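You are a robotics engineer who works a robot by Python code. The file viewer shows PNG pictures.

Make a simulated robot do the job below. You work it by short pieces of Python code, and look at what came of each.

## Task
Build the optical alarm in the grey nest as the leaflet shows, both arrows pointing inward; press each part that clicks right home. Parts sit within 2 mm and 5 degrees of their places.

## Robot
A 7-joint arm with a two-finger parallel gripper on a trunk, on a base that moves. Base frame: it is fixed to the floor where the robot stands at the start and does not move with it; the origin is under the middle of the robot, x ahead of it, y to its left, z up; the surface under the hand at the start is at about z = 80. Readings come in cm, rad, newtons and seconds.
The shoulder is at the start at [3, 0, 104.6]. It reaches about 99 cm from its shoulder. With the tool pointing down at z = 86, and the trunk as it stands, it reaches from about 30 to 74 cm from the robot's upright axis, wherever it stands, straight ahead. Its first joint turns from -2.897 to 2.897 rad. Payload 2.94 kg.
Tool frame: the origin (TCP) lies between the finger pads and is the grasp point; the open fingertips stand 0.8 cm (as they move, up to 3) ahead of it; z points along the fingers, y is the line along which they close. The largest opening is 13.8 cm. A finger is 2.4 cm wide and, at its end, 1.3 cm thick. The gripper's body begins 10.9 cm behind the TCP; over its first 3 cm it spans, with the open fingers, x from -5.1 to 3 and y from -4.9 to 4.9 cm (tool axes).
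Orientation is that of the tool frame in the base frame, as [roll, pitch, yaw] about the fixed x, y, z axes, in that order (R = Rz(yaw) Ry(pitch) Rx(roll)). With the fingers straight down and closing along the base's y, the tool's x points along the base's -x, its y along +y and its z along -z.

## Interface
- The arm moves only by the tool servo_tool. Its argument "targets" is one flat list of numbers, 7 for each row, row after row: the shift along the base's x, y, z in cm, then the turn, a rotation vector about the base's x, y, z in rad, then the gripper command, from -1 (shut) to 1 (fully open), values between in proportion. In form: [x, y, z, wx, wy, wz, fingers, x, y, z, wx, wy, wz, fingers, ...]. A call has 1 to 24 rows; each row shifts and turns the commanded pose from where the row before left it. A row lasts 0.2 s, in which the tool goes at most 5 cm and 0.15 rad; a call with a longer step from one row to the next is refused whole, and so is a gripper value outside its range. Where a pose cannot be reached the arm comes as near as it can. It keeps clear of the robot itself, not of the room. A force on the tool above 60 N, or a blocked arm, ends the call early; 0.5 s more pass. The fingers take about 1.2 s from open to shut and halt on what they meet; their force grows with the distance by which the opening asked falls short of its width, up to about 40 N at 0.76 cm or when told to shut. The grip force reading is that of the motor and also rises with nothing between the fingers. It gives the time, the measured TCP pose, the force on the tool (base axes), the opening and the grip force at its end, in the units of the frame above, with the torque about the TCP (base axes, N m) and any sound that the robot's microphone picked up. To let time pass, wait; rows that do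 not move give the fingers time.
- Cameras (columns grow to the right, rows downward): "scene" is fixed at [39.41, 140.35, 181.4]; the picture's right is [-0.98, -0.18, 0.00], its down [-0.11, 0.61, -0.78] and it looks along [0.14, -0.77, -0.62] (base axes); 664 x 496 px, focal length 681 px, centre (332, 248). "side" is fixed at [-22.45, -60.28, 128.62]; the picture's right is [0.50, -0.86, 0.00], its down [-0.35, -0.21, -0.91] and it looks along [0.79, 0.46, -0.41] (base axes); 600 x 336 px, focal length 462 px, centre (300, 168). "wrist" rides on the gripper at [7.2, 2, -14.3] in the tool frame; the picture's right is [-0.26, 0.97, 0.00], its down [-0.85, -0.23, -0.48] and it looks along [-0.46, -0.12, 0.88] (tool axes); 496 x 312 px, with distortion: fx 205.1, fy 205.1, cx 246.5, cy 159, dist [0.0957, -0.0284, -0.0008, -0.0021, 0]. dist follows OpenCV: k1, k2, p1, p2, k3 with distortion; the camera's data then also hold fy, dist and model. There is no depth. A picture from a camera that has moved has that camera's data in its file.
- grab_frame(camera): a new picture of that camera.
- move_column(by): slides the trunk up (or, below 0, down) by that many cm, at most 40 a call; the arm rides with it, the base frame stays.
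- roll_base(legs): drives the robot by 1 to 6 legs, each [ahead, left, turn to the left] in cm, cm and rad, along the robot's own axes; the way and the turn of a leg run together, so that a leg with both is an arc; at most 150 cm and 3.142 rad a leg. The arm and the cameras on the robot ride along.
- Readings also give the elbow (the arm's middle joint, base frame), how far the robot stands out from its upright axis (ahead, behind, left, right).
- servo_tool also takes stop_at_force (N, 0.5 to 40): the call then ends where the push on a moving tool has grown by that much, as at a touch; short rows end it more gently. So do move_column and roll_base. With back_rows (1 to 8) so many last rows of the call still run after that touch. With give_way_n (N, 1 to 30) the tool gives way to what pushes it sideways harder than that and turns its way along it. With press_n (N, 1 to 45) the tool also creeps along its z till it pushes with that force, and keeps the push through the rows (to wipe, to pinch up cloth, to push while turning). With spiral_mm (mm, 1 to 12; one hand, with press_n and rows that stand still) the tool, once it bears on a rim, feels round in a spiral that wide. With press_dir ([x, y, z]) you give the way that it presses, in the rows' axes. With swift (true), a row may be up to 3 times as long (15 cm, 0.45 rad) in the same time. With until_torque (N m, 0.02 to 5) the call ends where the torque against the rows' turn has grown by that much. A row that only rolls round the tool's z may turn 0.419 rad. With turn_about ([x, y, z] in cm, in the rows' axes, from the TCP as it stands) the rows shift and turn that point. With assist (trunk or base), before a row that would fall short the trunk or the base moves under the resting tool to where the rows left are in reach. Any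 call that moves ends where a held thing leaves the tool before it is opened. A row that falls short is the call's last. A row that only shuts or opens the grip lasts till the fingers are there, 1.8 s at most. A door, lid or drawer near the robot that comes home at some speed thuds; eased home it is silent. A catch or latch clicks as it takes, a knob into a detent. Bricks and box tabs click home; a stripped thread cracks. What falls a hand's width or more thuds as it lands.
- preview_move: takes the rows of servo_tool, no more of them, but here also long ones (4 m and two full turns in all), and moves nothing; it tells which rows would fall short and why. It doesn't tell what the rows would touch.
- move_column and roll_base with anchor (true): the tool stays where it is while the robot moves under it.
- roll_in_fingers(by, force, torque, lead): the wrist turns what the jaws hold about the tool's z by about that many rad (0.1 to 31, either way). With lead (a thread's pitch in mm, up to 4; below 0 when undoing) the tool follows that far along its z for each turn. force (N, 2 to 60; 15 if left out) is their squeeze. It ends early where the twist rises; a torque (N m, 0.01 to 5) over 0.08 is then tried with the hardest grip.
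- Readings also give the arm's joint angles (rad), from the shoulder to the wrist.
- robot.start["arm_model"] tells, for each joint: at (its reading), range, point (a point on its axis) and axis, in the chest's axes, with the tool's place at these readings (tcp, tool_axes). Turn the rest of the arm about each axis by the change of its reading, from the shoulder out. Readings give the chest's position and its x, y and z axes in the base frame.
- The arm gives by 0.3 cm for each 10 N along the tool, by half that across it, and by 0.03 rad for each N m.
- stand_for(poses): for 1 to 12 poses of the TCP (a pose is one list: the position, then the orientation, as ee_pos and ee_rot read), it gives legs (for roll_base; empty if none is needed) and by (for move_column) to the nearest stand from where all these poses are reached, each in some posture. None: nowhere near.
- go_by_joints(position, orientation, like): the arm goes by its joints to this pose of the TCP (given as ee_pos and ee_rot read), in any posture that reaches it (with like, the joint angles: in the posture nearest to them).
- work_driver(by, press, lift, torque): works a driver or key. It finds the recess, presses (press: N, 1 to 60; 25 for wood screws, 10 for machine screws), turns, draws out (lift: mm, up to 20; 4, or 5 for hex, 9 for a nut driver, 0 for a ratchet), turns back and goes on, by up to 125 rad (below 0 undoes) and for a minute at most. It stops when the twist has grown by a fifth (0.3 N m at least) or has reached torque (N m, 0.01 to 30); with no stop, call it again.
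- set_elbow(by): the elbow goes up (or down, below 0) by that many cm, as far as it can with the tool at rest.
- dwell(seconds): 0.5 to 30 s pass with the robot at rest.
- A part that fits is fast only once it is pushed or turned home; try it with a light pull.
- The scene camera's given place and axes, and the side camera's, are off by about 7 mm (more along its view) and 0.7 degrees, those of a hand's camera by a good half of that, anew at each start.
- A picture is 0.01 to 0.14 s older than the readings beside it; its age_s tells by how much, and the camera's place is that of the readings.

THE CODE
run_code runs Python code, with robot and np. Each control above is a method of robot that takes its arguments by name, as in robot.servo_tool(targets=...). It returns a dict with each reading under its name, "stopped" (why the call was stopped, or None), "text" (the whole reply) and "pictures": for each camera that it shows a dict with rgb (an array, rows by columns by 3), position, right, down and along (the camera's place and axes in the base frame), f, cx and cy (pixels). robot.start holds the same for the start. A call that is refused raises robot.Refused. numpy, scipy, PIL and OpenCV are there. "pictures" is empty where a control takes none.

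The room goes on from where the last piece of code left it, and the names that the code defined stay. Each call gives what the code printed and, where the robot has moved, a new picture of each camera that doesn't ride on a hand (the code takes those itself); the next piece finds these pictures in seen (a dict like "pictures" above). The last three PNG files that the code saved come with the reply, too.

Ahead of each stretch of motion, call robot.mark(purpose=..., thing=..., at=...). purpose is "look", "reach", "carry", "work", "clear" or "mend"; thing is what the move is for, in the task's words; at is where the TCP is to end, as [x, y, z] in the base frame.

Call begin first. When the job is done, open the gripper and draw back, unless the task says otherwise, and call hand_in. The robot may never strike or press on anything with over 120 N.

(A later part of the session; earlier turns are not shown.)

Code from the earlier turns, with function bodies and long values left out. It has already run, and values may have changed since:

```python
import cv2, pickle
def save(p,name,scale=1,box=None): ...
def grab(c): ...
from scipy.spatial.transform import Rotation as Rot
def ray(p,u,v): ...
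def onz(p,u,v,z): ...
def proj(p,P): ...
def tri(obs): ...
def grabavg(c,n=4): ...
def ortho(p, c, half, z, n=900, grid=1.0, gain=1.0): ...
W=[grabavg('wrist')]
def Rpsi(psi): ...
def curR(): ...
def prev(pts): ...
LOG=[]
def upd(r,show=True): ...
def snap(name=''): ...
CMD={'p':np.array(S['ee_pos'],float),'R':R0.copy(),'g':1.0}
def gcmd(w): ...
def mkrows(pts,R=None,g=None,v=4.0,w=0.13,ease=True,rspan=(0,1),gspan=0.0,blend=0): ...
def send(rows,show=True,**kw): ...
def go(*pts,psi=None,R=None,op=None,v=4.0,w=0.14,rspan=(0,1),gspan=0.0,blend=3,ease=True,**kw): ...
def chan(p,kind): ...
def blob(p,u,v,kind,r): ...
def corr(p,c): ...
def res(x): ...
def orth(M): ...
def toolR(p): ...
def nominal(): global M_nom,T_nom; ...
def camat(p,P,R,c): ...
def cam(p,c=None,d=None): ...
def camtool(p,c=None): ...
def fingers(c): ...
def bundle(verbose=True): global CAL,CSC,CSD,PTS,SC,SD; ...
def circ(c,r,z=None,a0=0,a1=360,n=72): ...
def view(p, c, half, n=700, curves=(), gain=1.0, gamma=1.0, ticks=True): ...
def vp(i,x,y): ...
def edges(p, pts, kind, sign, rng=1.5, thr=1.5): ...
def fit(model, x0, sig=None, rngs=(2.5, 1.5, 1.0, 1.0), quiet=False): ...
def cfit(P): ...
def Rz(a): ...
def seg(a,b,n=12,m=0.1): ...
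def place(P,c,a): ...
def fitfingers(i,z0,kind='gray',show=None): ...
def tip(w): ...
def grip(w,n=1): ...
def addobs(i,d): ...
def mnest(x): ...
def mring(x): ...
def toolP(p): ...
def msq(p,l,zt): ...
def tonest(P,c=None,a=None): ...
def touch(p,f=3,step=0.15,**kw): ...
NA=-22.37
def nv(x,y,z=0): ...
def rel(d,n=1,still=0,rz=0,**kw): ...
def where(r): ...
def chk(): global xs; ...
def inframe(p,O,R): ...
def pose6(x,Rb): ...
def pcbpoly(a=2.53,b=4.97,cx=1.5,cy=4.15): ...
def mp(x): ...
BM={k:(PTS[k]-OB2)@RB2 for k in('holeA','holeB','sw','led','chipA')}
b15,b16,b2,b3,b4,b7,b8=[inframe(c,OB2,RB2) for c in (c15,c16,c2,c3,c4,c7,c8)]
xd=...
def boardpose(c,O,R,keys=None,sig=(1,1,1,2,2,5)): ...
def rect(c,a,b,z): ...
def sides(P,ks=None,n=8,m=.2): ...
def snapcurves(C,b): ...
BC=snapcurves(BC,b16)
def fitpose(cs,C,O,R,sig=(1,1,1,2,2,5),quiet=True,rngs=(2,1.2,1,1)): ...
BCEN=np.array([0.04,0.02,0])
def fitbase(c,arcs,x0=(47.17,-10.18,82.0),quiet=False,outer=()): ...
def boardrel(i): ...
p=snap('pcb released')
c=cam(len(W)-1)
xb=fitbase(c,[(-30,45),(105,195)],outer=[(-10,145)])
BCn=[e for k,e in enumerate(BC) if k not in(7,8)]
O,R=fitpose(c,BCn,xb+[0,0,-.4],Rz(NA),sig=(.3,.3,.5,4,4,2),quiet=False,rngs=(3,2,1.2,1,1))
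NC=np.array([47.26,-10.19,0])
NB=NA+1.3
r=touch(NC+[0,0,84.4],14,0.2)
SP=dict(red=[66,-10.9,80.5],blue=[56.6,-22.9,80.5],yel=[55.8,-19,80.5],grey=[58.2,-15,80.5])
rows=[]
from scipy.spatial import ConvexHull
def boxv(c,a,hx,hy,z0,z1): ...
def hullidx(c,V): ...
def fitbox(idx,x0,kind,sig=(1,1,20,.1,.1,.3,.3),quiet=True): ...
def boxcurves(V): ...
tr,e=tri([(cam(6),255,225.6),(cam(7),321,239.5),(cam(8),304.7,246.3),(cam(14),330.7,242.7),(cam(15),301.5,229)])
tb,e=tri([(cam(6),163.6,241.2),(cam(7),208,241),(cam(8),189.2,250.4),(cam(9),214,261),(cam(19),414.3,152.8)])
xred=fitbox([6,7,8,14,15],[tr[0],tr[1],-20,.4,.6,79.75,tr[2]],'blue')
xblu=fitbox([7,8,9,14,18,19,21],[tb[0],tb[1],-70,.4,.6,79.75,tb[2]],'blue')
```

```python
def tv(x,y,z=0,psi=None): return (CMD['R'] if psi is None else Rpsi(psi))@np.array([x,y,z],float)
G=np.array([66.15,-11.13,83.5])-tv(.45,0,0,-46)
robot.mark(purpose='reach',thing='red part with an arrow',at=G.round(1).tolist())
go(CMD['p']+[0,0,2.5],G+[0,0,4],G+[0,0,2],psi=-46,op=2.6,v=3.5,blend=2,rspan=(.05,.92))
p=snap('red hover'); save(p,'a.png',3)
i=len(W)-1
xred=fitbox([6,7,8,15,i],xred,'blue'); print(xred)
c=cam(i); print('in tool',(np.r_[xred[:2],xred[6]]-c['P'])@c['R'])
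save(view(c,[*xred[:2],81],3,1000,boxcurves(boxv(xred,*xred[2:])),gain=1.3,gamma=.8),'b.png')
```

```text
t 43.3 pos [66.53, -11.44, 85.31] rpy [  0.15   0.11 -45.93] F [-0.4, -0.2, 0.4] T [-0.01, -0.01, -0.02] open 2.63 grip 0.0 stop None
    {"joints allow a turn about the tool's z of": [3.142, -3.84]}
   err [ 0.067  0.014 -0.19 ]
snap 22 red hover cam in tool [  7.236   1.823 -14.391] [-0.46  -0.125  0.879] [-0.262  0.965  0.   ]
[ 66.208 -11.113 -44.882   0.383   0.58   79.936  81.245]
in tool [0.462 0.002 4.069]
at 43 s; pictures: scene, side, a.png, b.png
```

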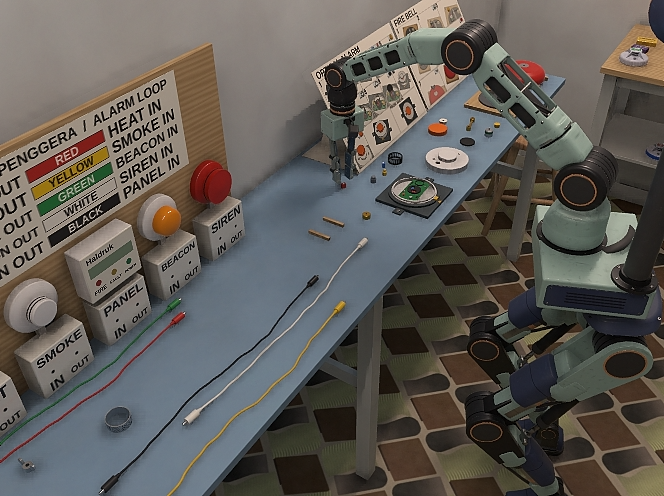

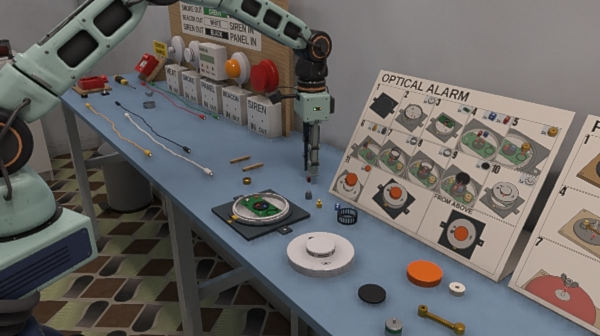

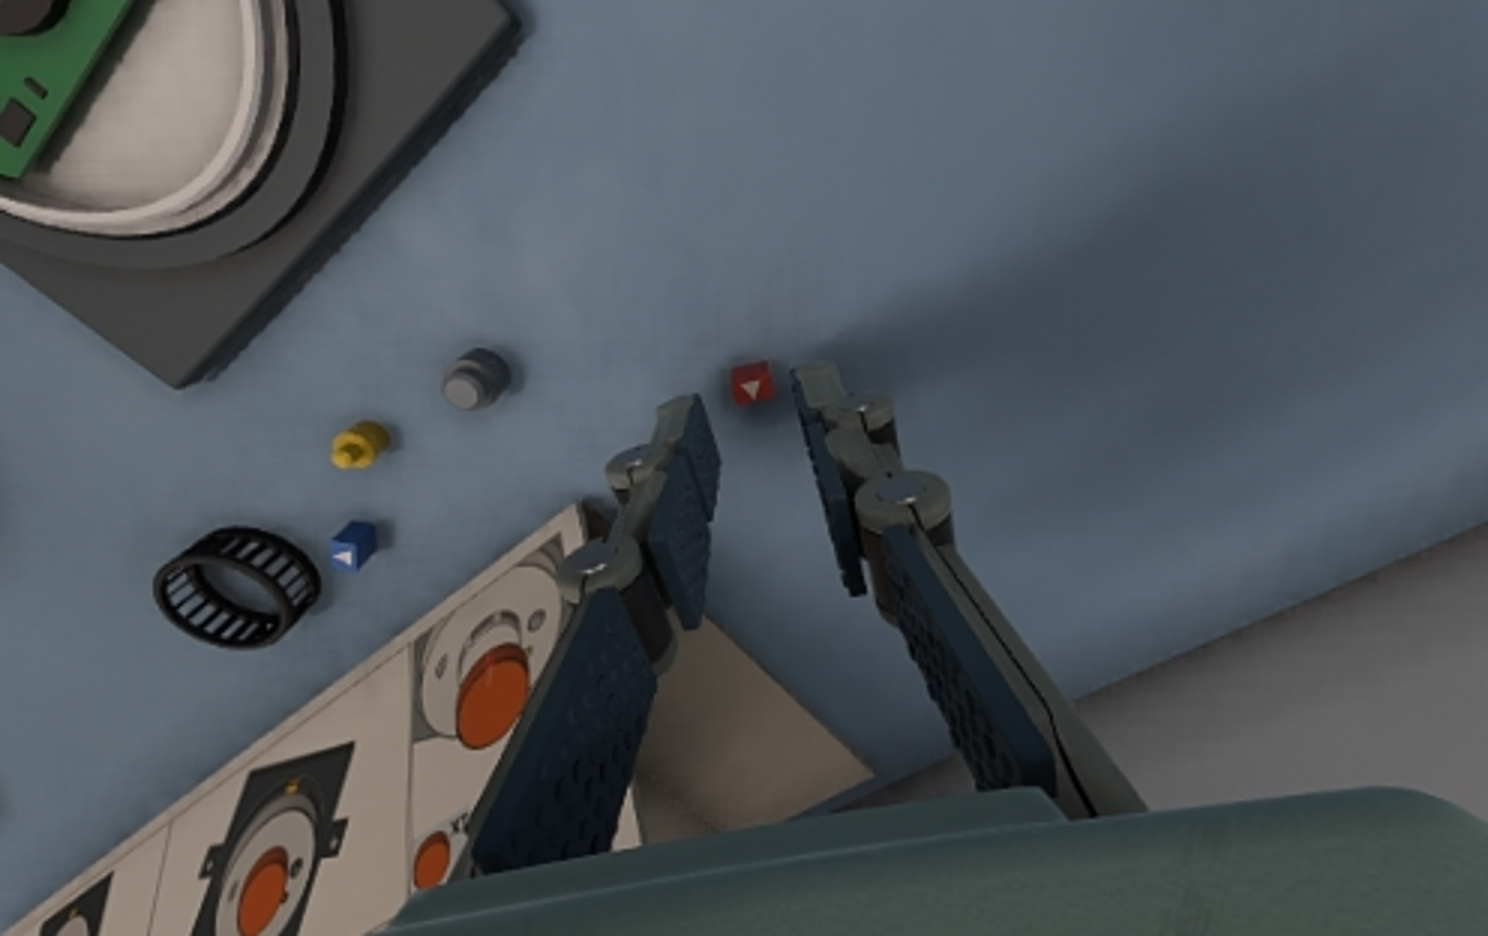

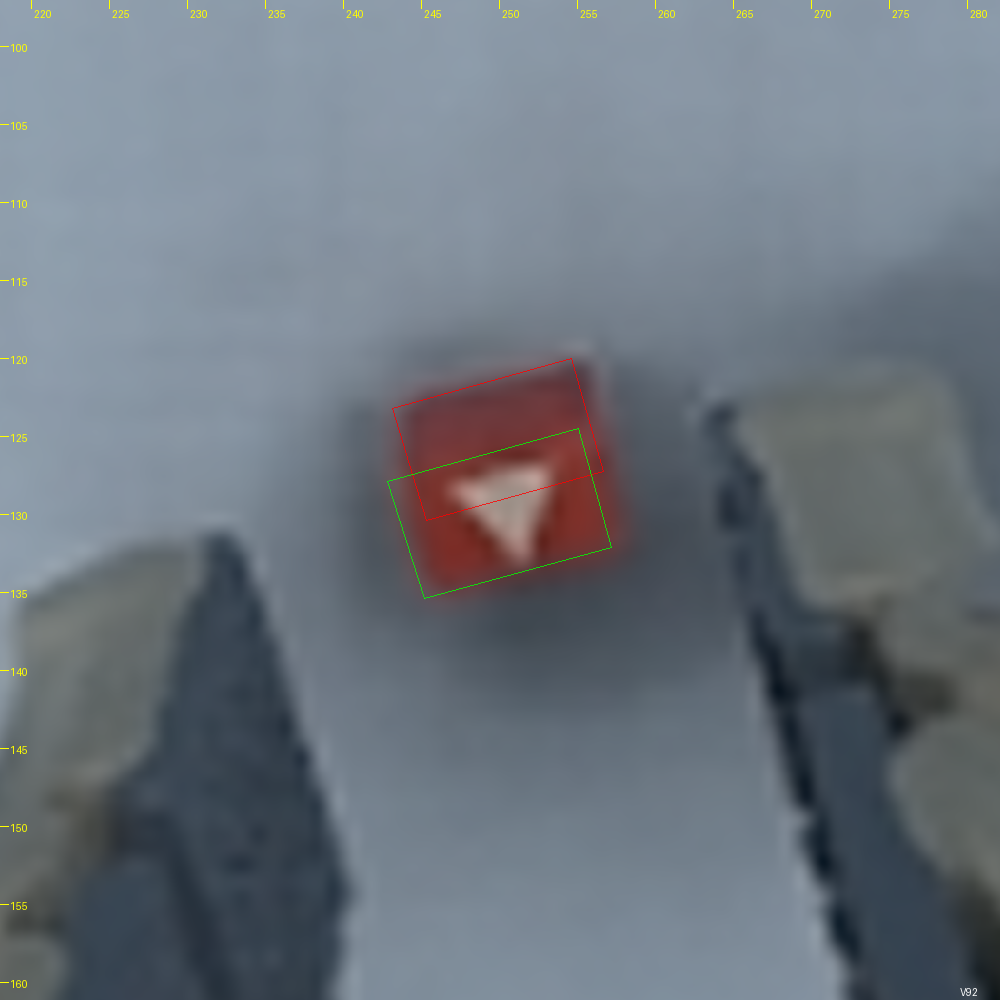

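```python
go(CMD['p']+tv(0,.06,1.85),psi=-45.5,op=1.9,v=1.2)
grip(0.5)
p=snap('red gripped'); i=len(W)-1; q=camtool(W[i]); c=cam(i)
print('in tool',(np.r_[xred[:2],xred[6]]-c['P'])@c['R'])
save(np.hstack([view(c,[*xred[:2],81],2,700,gain=1.5,gamma=.8),view(corr(grabavg('side'),CSD),[*xred[:2],81],3,700,gain=1.3,gamma=.8)]),'b.png')
```

```text
t 44.1 pos [66.43, -11.51, 83.58] rpy [  0.03   0.06 -45.47] F [-0.1, -0.2, 0.1] T [0.01, 0.03, -0.01] open 1.93 grip 0.0 stop None
    {"joints allow a turn about the tool's z of": [3.142, -3.84]}
   err [-0.076 -0.098 -0.07 ]
t 45.1 pos [66.43, -11.51, 83.58] rpy [  0.03  -0.06 -45.47] F [0.0, 0.5, -0.8] T [0.0, -0.01, -0.02] open 1.2 grip 26.0 stop None
    {'mean force': [0.02, -0.18, 0.13], "joints allow a turn about the tool's z of": [3.142, -3.84]}
snap 23 red gripped cam in tool [  7.222   2.049 -14.246] [-0.457 -0.123  0.881] [-0.262  0.965 -0.002]
in tool [0.454 0.108 2.32 ]
at 45 s; pictures: scene, side, b.png
```

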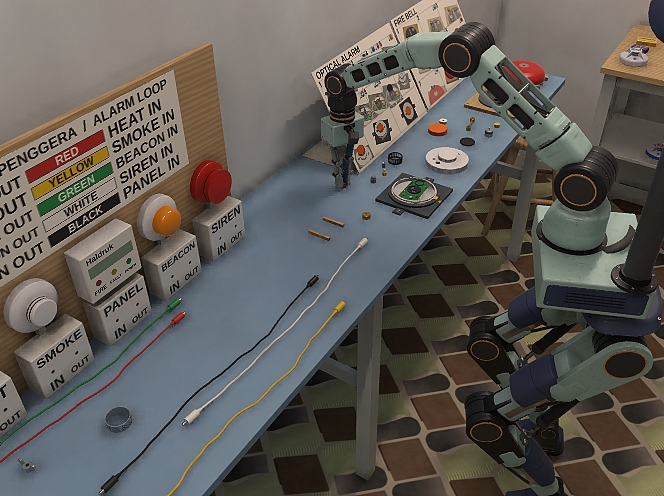

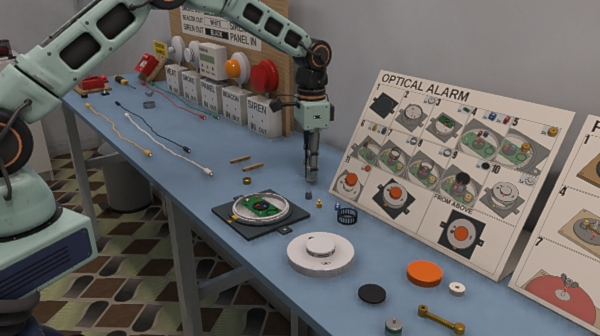

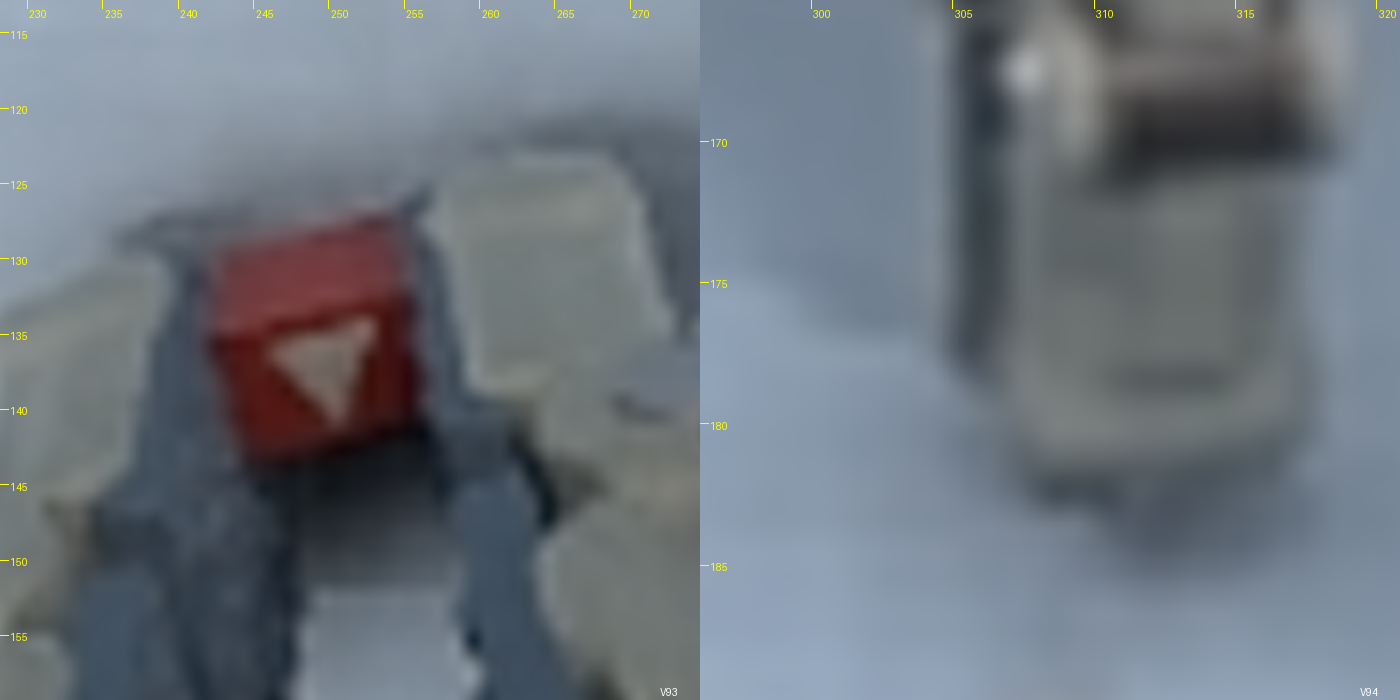

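```python
def heldbox(i,x0,hy,kinds=('red','gray','red'),sig=(.5,.08,.08,.03)):
    q=camtool(W[i])
    def m(x): return [(q,seg((x[0]+s*x[3],-hy*.75,z),(x[0]+s*x[3],hy*.6,z),8,0),k,0) for (s,z),k in zip(((1,x[2]),(1,x[1]),(-1,x[1])),kinds)]
    return fit(m,x0,sig,rngs=(1.5,1,1))
hr=heldbox(23,[.45,2.32,3.7,.39],.6)
SR=fit(lambda x:[(b,e,k,0) for b,ks,k in [(b16,[0,1],'red'),(b15,[0,1],'red')] for e in sides(rect(x,x[2],x[3],xd[2]),ks)]+[(b,e,'gray',-1) for b,ks in [(b16,[3]),(b15,[3]),(b3,[2,3]),(b8,[0,1])] for e in sides(rect(x,x[2],x[3],xd[2])[::-1],[(2-k)%4 for k in ks])],[-.28,.86,.64,.44],rngs=(1,.8,.8))
SB=fit(lambda x:[(b,e,k,0) for b,ks,k in [(b16,[0,1],'blue'),(b15,[0,1],'blue')] for e in sides(rect(x,x[2],x[3],xd[2]),ks)]+[(b,e,'gray',-1) for b,ks in [(b16,[3]),(b15,[3]),(b3,[2,3]),(b7,[0,1])] for e in sides(rect(x,x[2],x[3],xd[2])[::-1],[(2-k)%4 for k in ks])],[.66,-.48,.44,.64],rngs=(1,.8,.8))
cl=lambda P:P[[0,1,2,3,0]]
save(np.hstack([view(b,[0,0,.4],2,700,[cl(rect(s,s[2],s[3],xd[2])) for s in(SR,SB)],gain=2) for b in(b16,b15)]),'a.png')
```

```text
fit [0.418 2.333 3.689 0.385] [(8, -0.03, 0.12), (3, -0.03, 0.05), (8, 0.04, 0.22)]
fit [-0.285  0.857  0.632  0.444] [(8, 0.16, 0.08), (8, -0.03, 0.05), (8, 0.16, 0.18), (8, -0.08, 0.11), (8, -0.06, 0.14), (8, 0.14, 0.11), (8, 0.05, 0.11), (8, -0.25, 0.05), (8, 0.49, 0.04), (8, -0.07, 0.07)]
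fit [ 0.65  -0.479  0.421  0.638] [(8, 0.19, 0.09), (8, 0.0, 0.08), (8, -0.01, 0.08), (8, 0.1, 0.09), (8, -0.01, 0.1), (8, 0.14, 0.12), (8, -0.0, 0.07), (8, -0.41, 0.04), (8, 0.26, 0.12), (8, -0.0, 0.07)]
at 45 s; pictures: a.png
```

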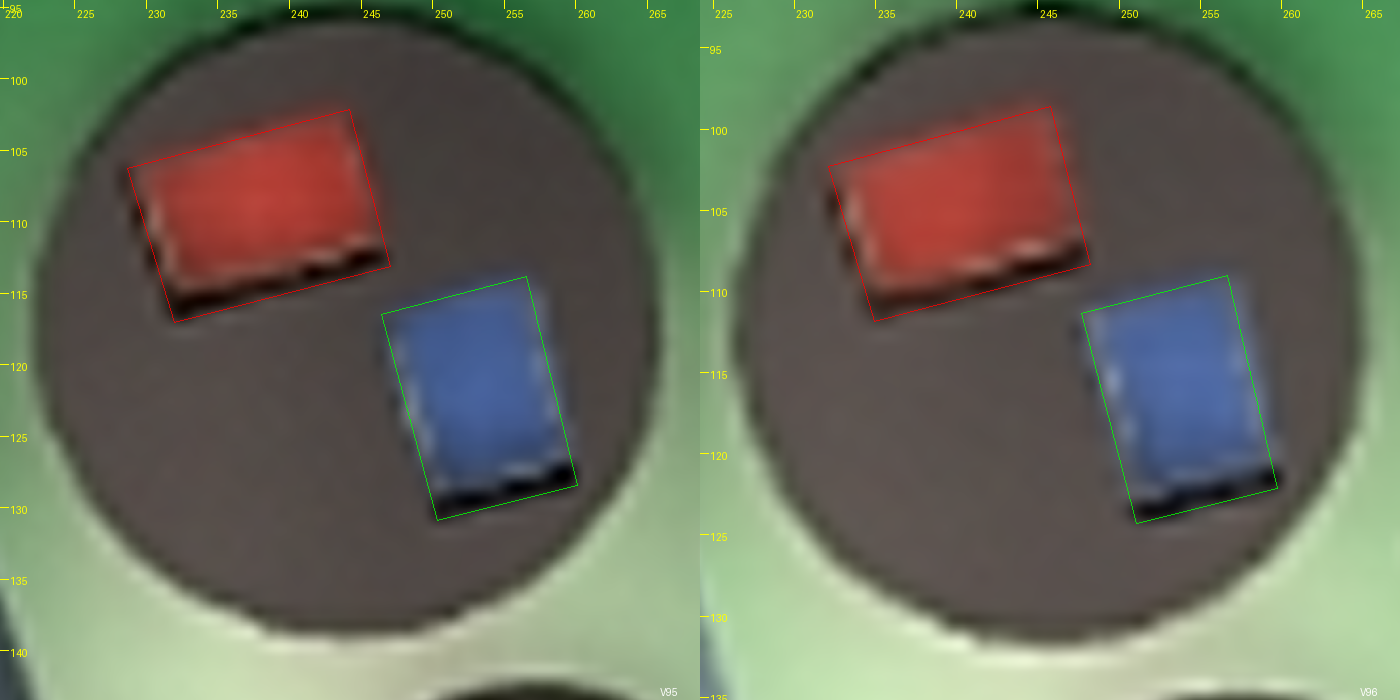

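```python
BO=np.array([47.245,-10.2,81.7]); BRot=Rz(NB)
psi=NB-90
T=BO+BRot@[SR[0],SR[1],0]-tv(hr[0],0,0,psi); T[2]=86.2
robot.mark(purpose='carry',thing='red part with an arrow',at=[round(T[0],1),round(T[1],1),85.4])
go(CMD['p']+[0,0,4],T+[0,0,1.6],T,psi=psi,v=3,blend=1.5,rspan=(.08,.9))
p=snap('red over socket'); save(p,'a.png',5,(150,20,350,200))
AM=robot.start['arm_model']
def fk(q):
    P=np.array(AM['tcp'],float); R=np.array(AM['tool_axes'],float).T
    for a,pt,ax,qq in list(zip(AM['at'],AM['point'],AM['axis'],q))[::-1]:
        M=Rot.from_rotvec(np.array(ax)/np.linalg.norm(ax)*(qq-a)).as_matrix(); P=M@(P-pt)+pt; R=M@R
    return P,R
for r in LOG[8:]:
    P,R=fk(r['joint angles']); print(r['clock'],r['joint angles'],(P+[7.98,13.87,104.68]-r['ee_pos']).round(2),Rot.from_matrix(R@Rot.from_euler('xyz',r['ee_rot']).as_matrix().T).as_rotvec(degrees=True).round(2),r['chest position'])
```

```text
t 47.9 pos [47.02, -9.8, 86.07] rpy [   0.03    0.   -110.96] F [0.0, -0.2, -0.3] T [0.0, 0.0, -0.05] open 1.2 grip 26.4 stop None
    {"joints allow a turn about the tool's z of": [2.618, -5.236]}
   err [-0.117 -0.112 -0.13 ]
snap 24 red over socket cam in tool [  7.318   2.003 -14.449] [-0.458 -0.125  0.88 ] [-0.261  0.965  0.001]
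14.9 [0.442, 0.394, -0.051, 2.005, 0.028, 0.74, -0.07] [-0.04 -0.   -0.02] [-0.06  0.08 -0.06] [7.99, 13.87, 104.68]
15.7 [0.445, 0.447, -0.047, 2.019, 0.035, 0.674, -0.077] [ 0.1   0.08 -0.01] [-0.07  0.01  0.05] [7.99, 13.89, 104.68]
16.9 [0.447, 0.445, -0.045, 2.019, 0.035, 0.675, -0.079] [0.08 0.08 0.03] [-0.    0.04  0.15] [7.99, 13.88, 104.68]
18.3 [0.543, 0.443, -0.052, 2.007, 0.033, 0.695, -0.218] [ 0.1  -0.01 -0.04] [-0.03 -0.06  0.01] [7.99, 13.88, 104.68]
19.6 [0.545, 0.45, -0.052, 2.007, 0.035, 0.686, -0.22] [-0.02 -0.11 -0.01] [-0.06 -0.18 -0.08] [8.0, 13.88, 104.68]
20.2 [0.545, 0.447, -0.051, 2.016, 0.033, 0.682, -0.225] [-0.11 -0.14  0.07] [ 0.03  0.1  -0.12] [7.99, 13.88, 104.68]
21.6 [0.543, 0.447, -0.051, 2.016, 0.033, 0.682, -0.225] [-0.06 -0.06  0.07] [-0.01 -0.   -0.  ] [7.99, 13.88, 104.67]
22.4 [0.545, 0.449, -0.051, 2.012, 0.035, 0.682, -0.225] [ 0.06 -0.06  0.05] [ 0.07  0.07 -0.2 ] [7.97, 13.9, 104.68]
23.4 [0.543, 0.449, -0.051, 2.012, 0.033, 0.684, -0.225] [0.05 0.03 0.05] [0.03 0.1  0.  ] [8.0, 13.88, 104.68]
24.3 [0.539, 0.386, -0.054, 1.997, 0.03, 0.763, -0.222] [0.07 0.15 0.08] [0.14 0.1  0.05] [8.0, 13.88, 104.67]
27.1 [-0.126, 0.471, -0.264, 1.923, 0.072, 0.52, 1.475] [-0.02 -0.11 -0.04] [-0.   -0.03 -0.08] [7.99, 13.88, 104.68]
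27.8 [-0.101, 0.522, -0.248, 1.913, 0.089, 0.48, 1.452] [-0.03 -0.03 -0.04] [-0.02  0.03  0.08] [8.0, 13.88, 104.68]
29.2 [-0.099, 0.527, -0.248, 1.911, 0.093, 0.476, 1.45] [ 0.07 -0.03  0.02] [ 0.02 -0.05 -0.07] [7.99, 13.88, 104.67]
29.8 [-0.04, 0.548, -0.213, 1.861, 0.119, 0.534, 1.395] [-0.04 -0.06  0.01] [-0.03 -0.11 -0.12] [8.0, 13.86, 104.68]
30.9 [-0.04, 0.548, -0.211, 1.862, 0.119, 0.534, 1.393] [-0.06  0.04 -0.05] [ 0.01 -0.04  0.08] [7.99, 13.88, 104.68]
34.1 [0.368, 0.452, -0.349, 1.951, 0.229, 0.794, 1.121] [ 0.01 -0.07  0.08] [-0.05 -0.16 -0.1 ] [8.0, 13.88, 104.68]
35.2 [0.372, 0.459, -0.346, 1.957, 0.234, 0.782, 1.115] [-0.06 -0.04 -0.01] [ 0.06  0.   -0.03] [7.99, 13.88, 104.68]
36.4 [0.37, 0.461, -0.346, 1.958, 0.234, 0.78, 1.115] [-0.07 -0.01 -0.08] [-0.02  0.05  0.01] [7.98, 13.89, 104.67]
37.0 [0.377, 0.461, -0.344, 1.955, 0.239, 0.787, 1.108] [-0.09 -0.07 -0.05] [-0.04  0.1  -0.01] [7.98, 13.9, 104.68]
38.5 [0.297, 0.426, -0.347, 1.997, 0.208, 0.754, 1.182] [-0.03 -0.02 -0.02] [ 0.08  0.03 -0.08] [7.99, 13.89, 104.68]
40.5 [0.3, 0.436, -0.344, 1.998, 0.215, 0.742, 1.176] [-0.04 -0.1  -0.01] [ 0.02 -0.06 -0.06] [7.98, 13.89, 104.67]
43.3 [0.391, 0.827, -0.068, 1.253, 0.058, 1.065, 0.337] [-0.13 -0.13  0.  ] [-0.12  0.09 -0.04] [8.0, 13.88, 104.68]
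44.1 [0.393, 0.852, -0.065, 1.264, 0.059, 1.028, 0.328] [ 0.01 -0.07 -0.15] [ 0.03 -0.02 -0.04] [7.99, 13.88, 104.68]
45.1 [0.393, 0.85, -0.065, 1.265, 0.059, 1.028, 0.328] [ 0.01 -0.07 -0.06] [ 0.09  0.   -0.05] [8.0, 13.88, 104.68]
47.9 [0.272, 0.414, -0.368, 2.004, 0.213, 0.759, 1.169] [ 0.05 -0.06  0.  ] [ 0.01 -0.03  0.04] [8.0, 13.88, 104.68]
at 48 s; pictures: scene, side, a.png
```

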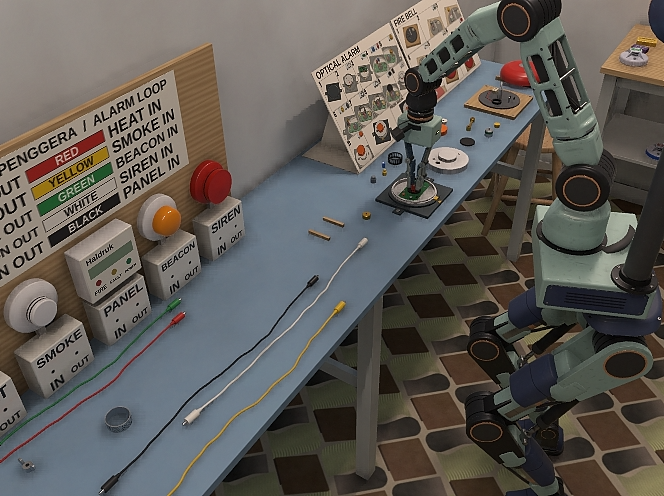

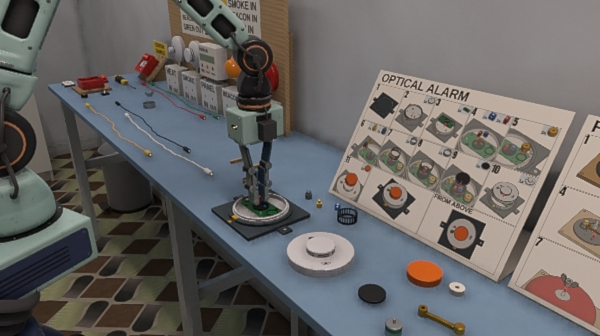

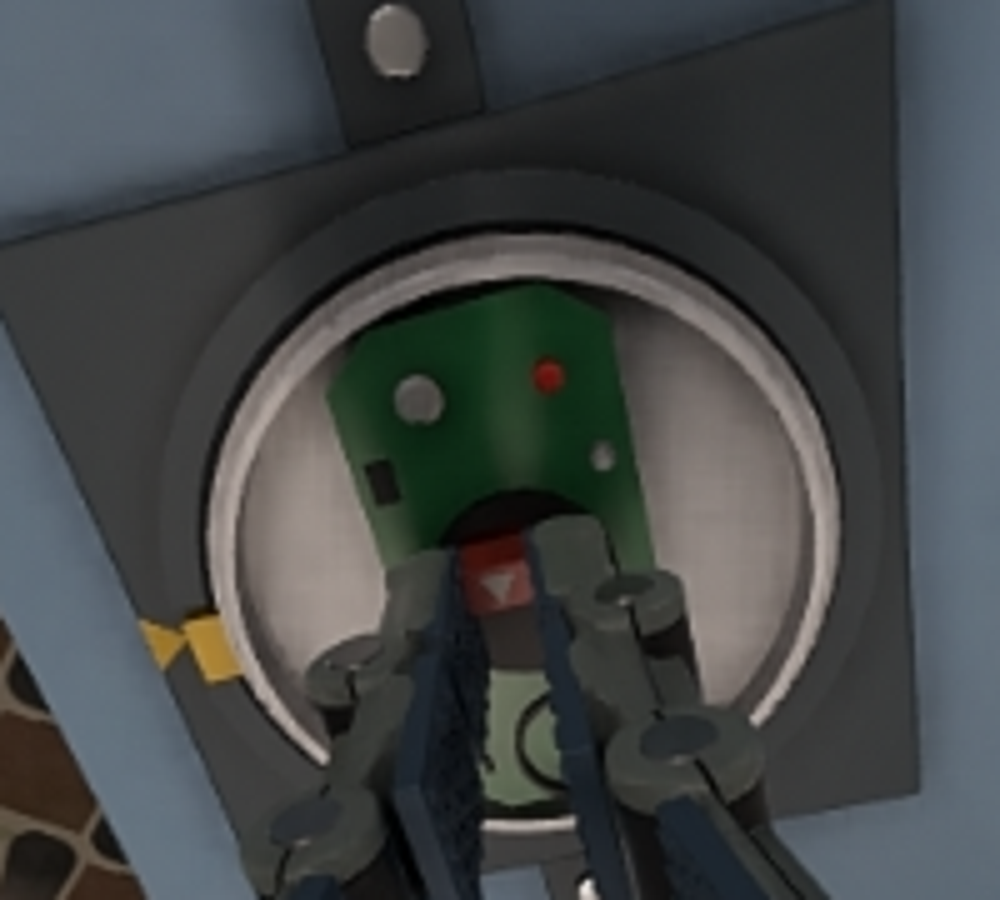

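```python
def handmask(i,held=None):
    q=camtool(W[i]); w=W[i]['S']['opening']/2; m=np.zeros((312*4,496*4),np.uint8)
    B=[]
    for s in(-1,1):
        B+=[((-1.25,1.25),(s*(w-.03),s*(w+1.4)),(-6,3.15)),((-1.45,1.45),(s*(w+.3),s*(w+2.3)),(-1.6,.3)),((-1.5,1.5),(s*(w+.3),s*(w+2.7)),(-8,-3.5))]
    V=[np.array([(x,y,z) for x in b[0] for y in b[1] for z in b[2]]) for b in B]+([] if held is None else [held])
    for v in V: cv2.fillConvexPoly(m,cv2.convexHull((proj(q,v)*4).astype(np.int32)),1)
    return cv2.dilate(m,np.ones((15,15),np.uint8))
_edges=edges
def edges(p,pts,kind,sign,rng=1.5,thr=1.5):
    e,nn,ok=_edges(p,pts,kind,sign,rng,thr); H,Wd=p['rgb'].shape[:2]
    ok&=(e[:,0]>2)&(e[:,0]<Wd-2)&(e[:,1]>2)&(e[:,1]<H-2)
    if 'mask' in p:
        uv=(proj(p,pts)*4).astype(int); ok&=p['mask'][np.clip(uv[:,1],0,H*4-1),np.clip(uv[:,0],0,Wd*4-1)]==0
    return e,nn,ok
BC2=[(P,k) for j,(P,k) in enumerate(BC) if j not in(2,3,4,5,6,7,8)]+snapcurves([(circ(BM['sw'],.45,0.25,n=20),'green'),(circ(xd,xd[3],0,35,145,24),'green')],b16)
BOLD=None
def board(i,held=None,C=None,quiet=False,zsig=.06,extra=()):
    global BO,BRot,NB
    W[i]['mask']=handmask(i,held); c=cam(i)
    for v in extra: cv2.fillConvexPoly(W[i]['mask'],cv2.convexHull((proj(c,v@BRot.T+BO)*4).astype(np.int32)),1)
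    O,R=fitpose(c,BC2 if C is None else C,np.r_[BO[:2],81.7],Rz(NB),sig=(.3,.3,zsig,.07,.07,1.5),quiet=quiet,rngs=(2.5,1.5,1,1))
    BO=O; NB=np.degrees(np.arctan2(R[1,0],R[0,0])); BRot=Rz(NB); print('board',O,round(NB,2))
    return inframe(c,O,R),(c['P']-O)@R,R.T@c['R']
heldred=boxv([hr[0],0],0,.4,.6,hr[1],hr[2])
def redchk():
    i=len(W)-1; h=heldbox(i,hr,.6,sig=(.5,.02,.02,.02))
    b,P,R=board(i,heldred,quiet=True)
    d=P+R@[hr[0],0,hr[2]]-[SR[0],SR[1],xd[2]]; print('part bottom - socket mouth',d,'yaw',np.degrees(np.arctan2(R[1,1],R[0,1])))
    save(np.hstack([view(b,[0,1.5,0],4,800,[P for P,k in BC2],gain=1.6,gamma=.7),view(b,[SR[0],SR[1],.4],1.5,800,[cl(rect(SR,SR[2],SR[3],xd[2]))]+boxcurves(heldred@R.T+P),gain=1.6,gamma=.7)]),'b.png')
    return d
d=redchk()
```

```text
fit [0.438 2.327 3.694 0.406] [(8, 0.07, 0.17), (6, -0.13, 0.4), (8, -0.06, 0.25)]
board [ 47.13  -10.251  81.679] -21.1
part bottom - socket mouth [ 0.026 -0.059  0.294] yaw 0.14016562006569097
at 48 s; pictures: b.png
```

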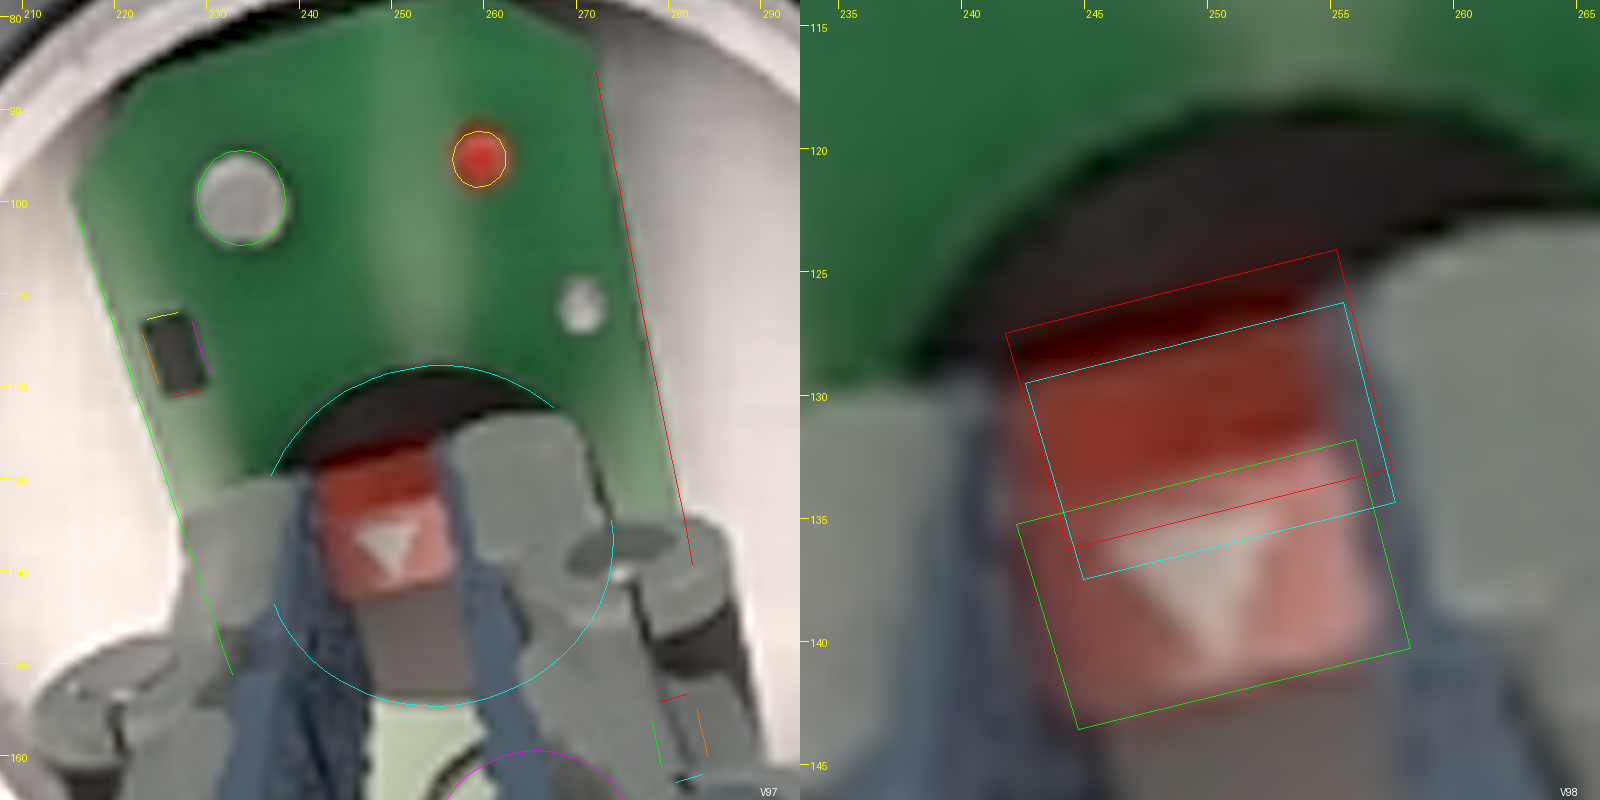

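```python
def chanG(p): return p['f32'][...,1]
_chan=chan
def chan(p,kind): return (p['f32'][...,1] if kind=='G' else p['f32'][...,2] if kind=='B' else _chan(p,kind))
ys=[]
for i in (23,24):
    q=camtool(W[i]); a=onz(q,*blob(q,249.8,136.8,'G',5),hr[1]); print(a); ys.append(a[1])
yoff=np.mean(ys); d2=d+[yoff,0,0]; print(d2)
def bv(x,y,z=0): return BRot@np.array([x,y,z],float)
r=touch(CMD['p']+bv(-d2[0],-d2[1],-0.2),3,0.1)
p=snap('red lower'); d=redchk()
```

```text
[ 0.534 -0.016  2.333]
[0.461 0.039 2.333]
[ 0.038 -0.059  0.294]
t 48.8 pos [47.12, -9.7, 85.86] rpy [   0.09    0.06 -110.79] F [-0.2, -0.1, 0.1] T [0.02, 0.0, 0.02] open 1.2 grip 26.8 stop None
    {"joints allow a turn about the tool's z of": [2.618, -5.236]}
   err [-0.003 -0.081 -0.14 ]
snap 25 red lower cam in tool [  7.249   1.951 -14.37 ] [-0.459 -0.125  0.879] [-0.262  0.965 -0.   ]
fit [0.432 2.335 3.686 0.402] [(8, -0.03, 0.08), (6, 0.06, 0.32), (8, -0.01, 0.14)]
board [ 47.206 -10.236  81.625] -21.06
part bottom - socket mouth [0.016 0.024 0.128] yaw 0.275167301510616
at 49 s; pictures: scene, side, b.png
```

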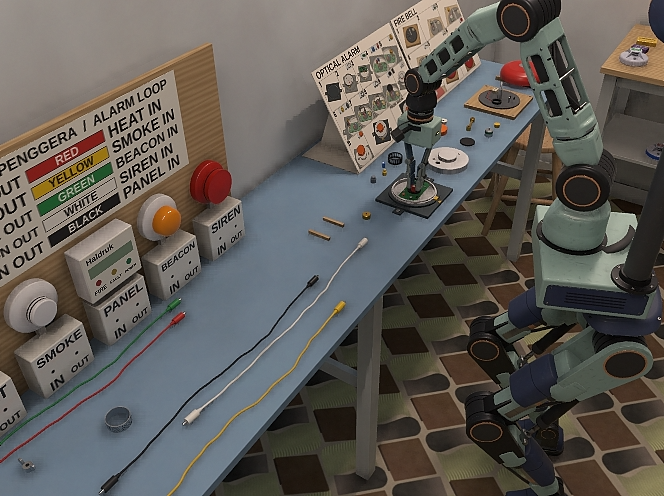

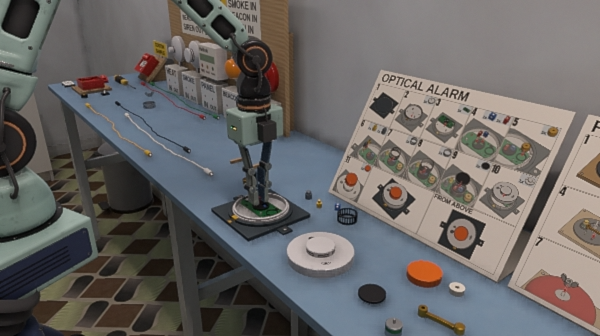

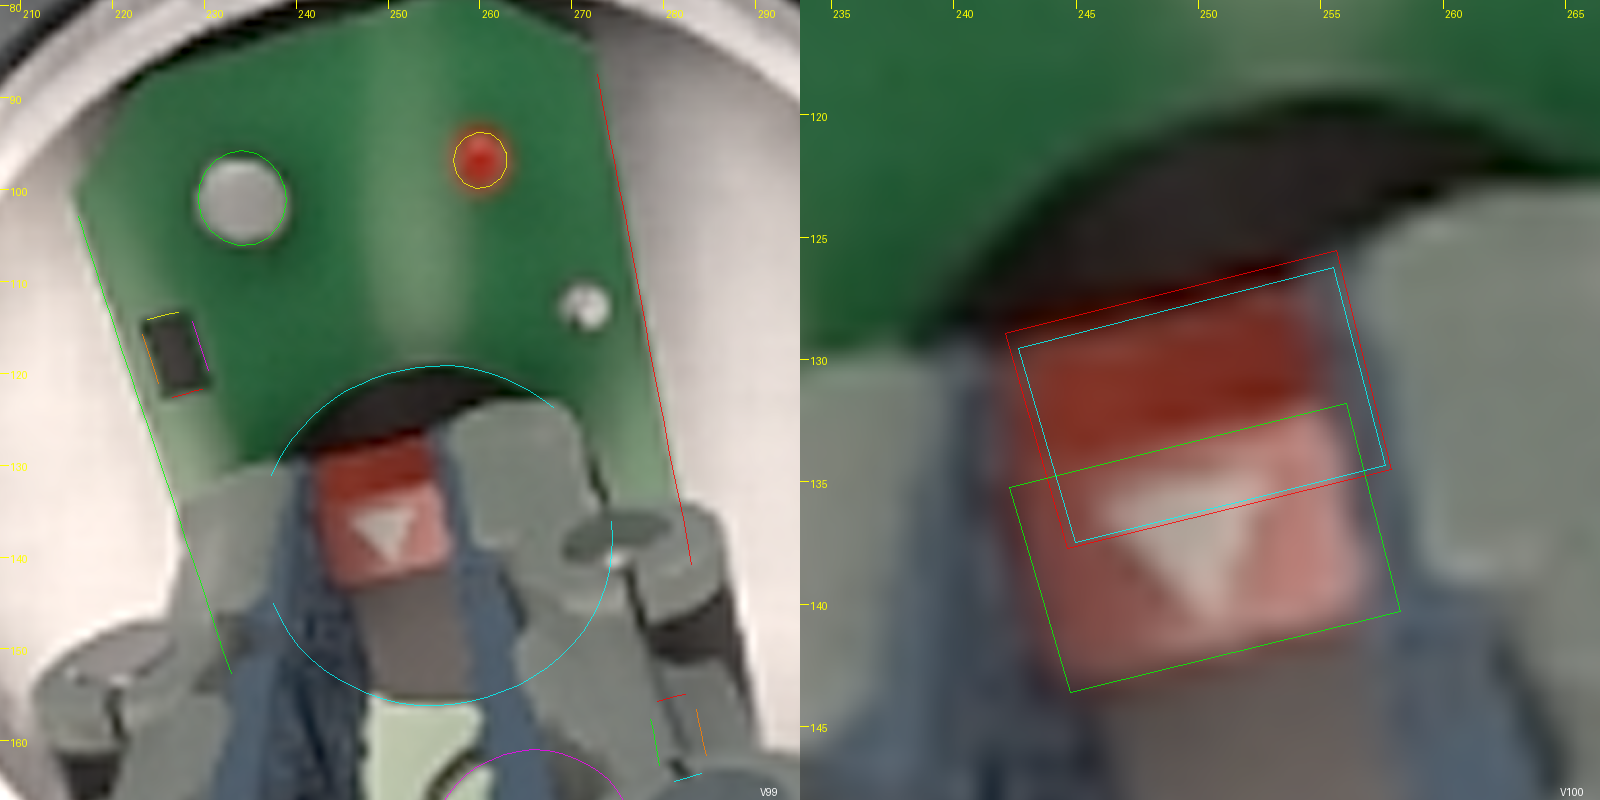

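```python
robot.mark(purpose='work',thing='red part with an arrow',at=[round(T[0],1),round(T[1],1),85.3])
r=touch(CMD['p']+[0,0,-0.9],4,0.1)
p=snap('red in'); d=redchk()
```

```text
t 51.1 pos [47.06, -9.73, 85.36] rpy [   0.03    0.   -110.84] F [-0.9, 0.6, 0.4] T [0.01, 0.01, 0.01] open 1.2 grip 26.0 stop stopped in row 9: the force on the tool changed by as much as was asked; the commanded pose now lies on the row's line, as far along as the tool got
    {"joints allow a turn about the tool's z of": [2.618, -5.236], 'heard': 'snap', 'stopped in row 9': "the force on the tool changed by as much as was asked; the commanded pose now lies on the row's line, as far along as the tool got"}
STOPPED stopped in row 9: the force on the tool changed by as much as was asked; the commanded pose now lies on the row's line, as far along as the tool got
snap 26 red in cam in tool [  7.388   1.989 -14.359] [-0.458 -0.125  0.88 ] [-0.263  0.965  0.   ]
fit [0.386 2.426 3.64  0.398] [(8, -0.19, 0.13), (8, 0.26, 0.22), (8, -0.03, 0.13)]
board [ 47.177 -10.208  81.684] -21.58
part bottom - socket mouth [ 0.001 -0.031 -0.432] yaw 0.7326241285029572
at 51 s; pictures: scene, side, b.png
```

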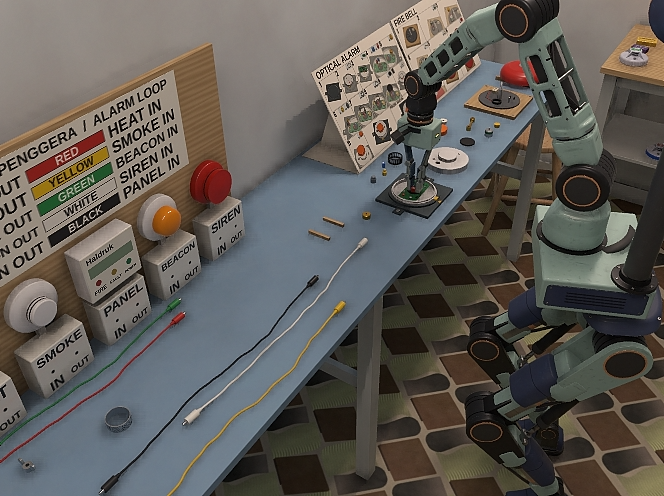

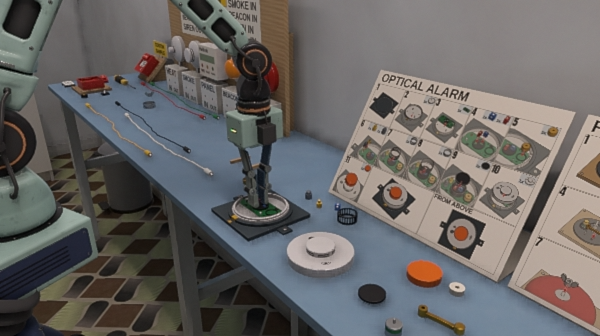

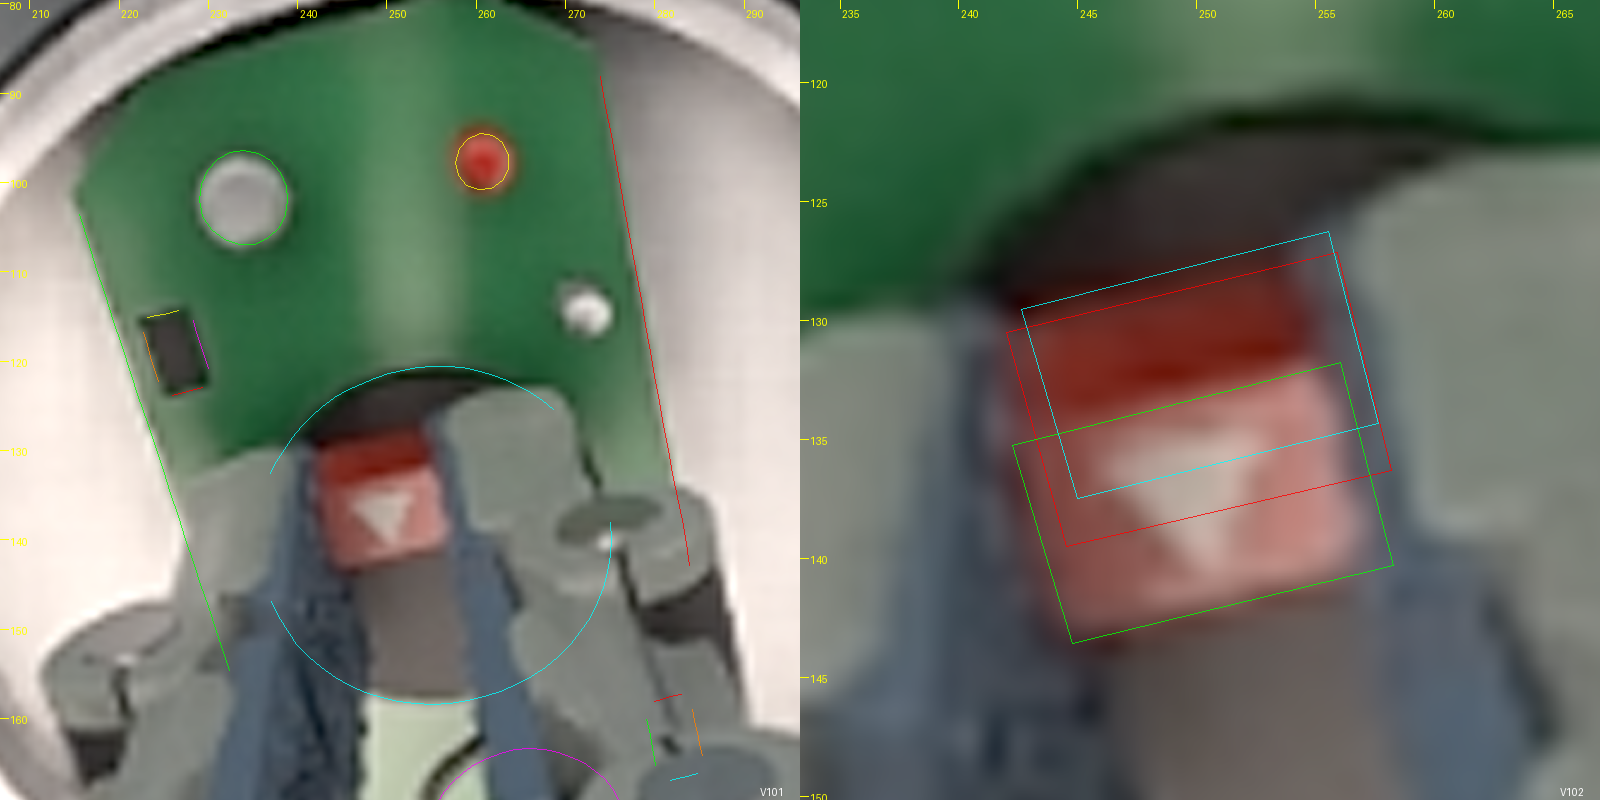

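```python
r=touch(CMD['p']+[0,0,-0.6],9,0.2)
robot.mark(purpose='clear',thing='red part with an arrow',at=[round(T[0],1),round(T[1],1),87.5])
grip(1.7)
_chan2=chan
def chan(p,kind):
    a=p['f32']
    if kind=='satb': return 100*(a[...,2]-a[...,0])/(a.sum(-1)+15)
    return _chan2(p,kind)
xblu=fitbox([7,8,9,18,19,21,22,24,25],[56.93,-23.4,14,.39,.6,79.9,81.25],'satb',sig=(1,1,20,.03,.03,.1,.1)); print(xblu)
def cylv(x,r,z0,z1,n=36): return np.vstack([circ(x,r,z0,0,350,n),circ(x,r,z1,0,350,n)])
def hullpts(c,V):
    h=ConvexHull(proj(c,V)).vertices; n=len(V)//2; out=[]
    for top in(0,1):
        k=(h>=n)==bool(top); s=np.where(k&~np.roll(k,1))[0]
        if len(s): hh=np.roll(h,-s[0]); hh=hh[:np.argmin(np.roll(k,-s[0]))]
        else: hh=h[k]
        if len(hh)>2: out.append(hh)
    return out
def fitcyl(cs,x0,kind,sig=(1,1,.3,.1,.3),sign=0,quiet=True,rngs=(2.5,1.5,1)):
    cs=[cam(i) if isinstance(i,int) else i for i in cs]; x=np.array(x0,float)
    for it in range(2):
        H=[hullpts(c,cylv(x,*x[2:])) for c in cs]
        def m(x):
            V=cylv(x,*x[2:]); return [(c,V[h],kind,sign) for c,hs in zip(cs,H) for h in hs]
        x=fit(m,np.r_[x[:2],x0[2:]] ,sig,rngs=rngs,quiet=quiet)
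    return x
l0,e=tri([(cam(19),1184/3,570/3),(cam(22),237/3,587/3),(cam(9),529/3,772/3)]); print(l0)
xlab=fitcyl([9,10,18,19,21,22,24,25],[l0[0],l0[1],2,79.9,81.7],'gray'); print(xlab)
save(np.vstack([np.hstack([view(cam(i),[*xblu[:2],80.5],1.8,450,boxcurves(boxv(xblu,*xblu[2:])),gain=1.3,gamma=.8) for i in (9,19,22,25)]),np.hstack([view(cam(i),[*xlab[:2],80.8],3.6,450,[circ(xlab,xlab[2],z) for z in xlab[3:]],gain=1.3,gamma=.6) for i in (9,19,22,25)])]),'a.png')
```

```text
t 52.3 pos [47.06, -9.73, 85.36] rpy [   0.03    0.06 -110.84] F [-0.1, 0.7, 0.8] T [0.03, 0.02, 0.0] open 1.2 grip 26.6 stop stopped in row 3: the force on the tool changed by as much as was asked; the commanded pose now lies on the row's line, as far along as the tool got
    {"joints allow a turn about the tool's z of": [2.618, -5.236], 'stopped in row 3': "the force on the tool changed by as much as was asked; the commanded pose now lies on the row's line, as far along as the tool got"}
STOPPED stopped in row 3: the force on the tool changed by as much as was asked; the commanded pose now lies on the row's line, as far along as the tool got
t 52.8 pos [47.05, -9.72, 85.35] rpy [   0.03    0.06 -110.84] F [0.0, -0.5, -0.4] T [-0.02, -0.01, -0.02] open 1.71 grip 0.1 stop None
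    {'mean force': [-0.19, 0.23, 0.04], "joints allow a turn about the tool's z of": [2.618, -5.236]}
[ 56.931 -23.412  14.09    0.34    0.605  79.915  81.135]
[ 54.018 -26.918  80.772]
[ 54.024 -26.949   2.08   79.832  81.573]
at 53 s; pictures: scene, side, a.png
```

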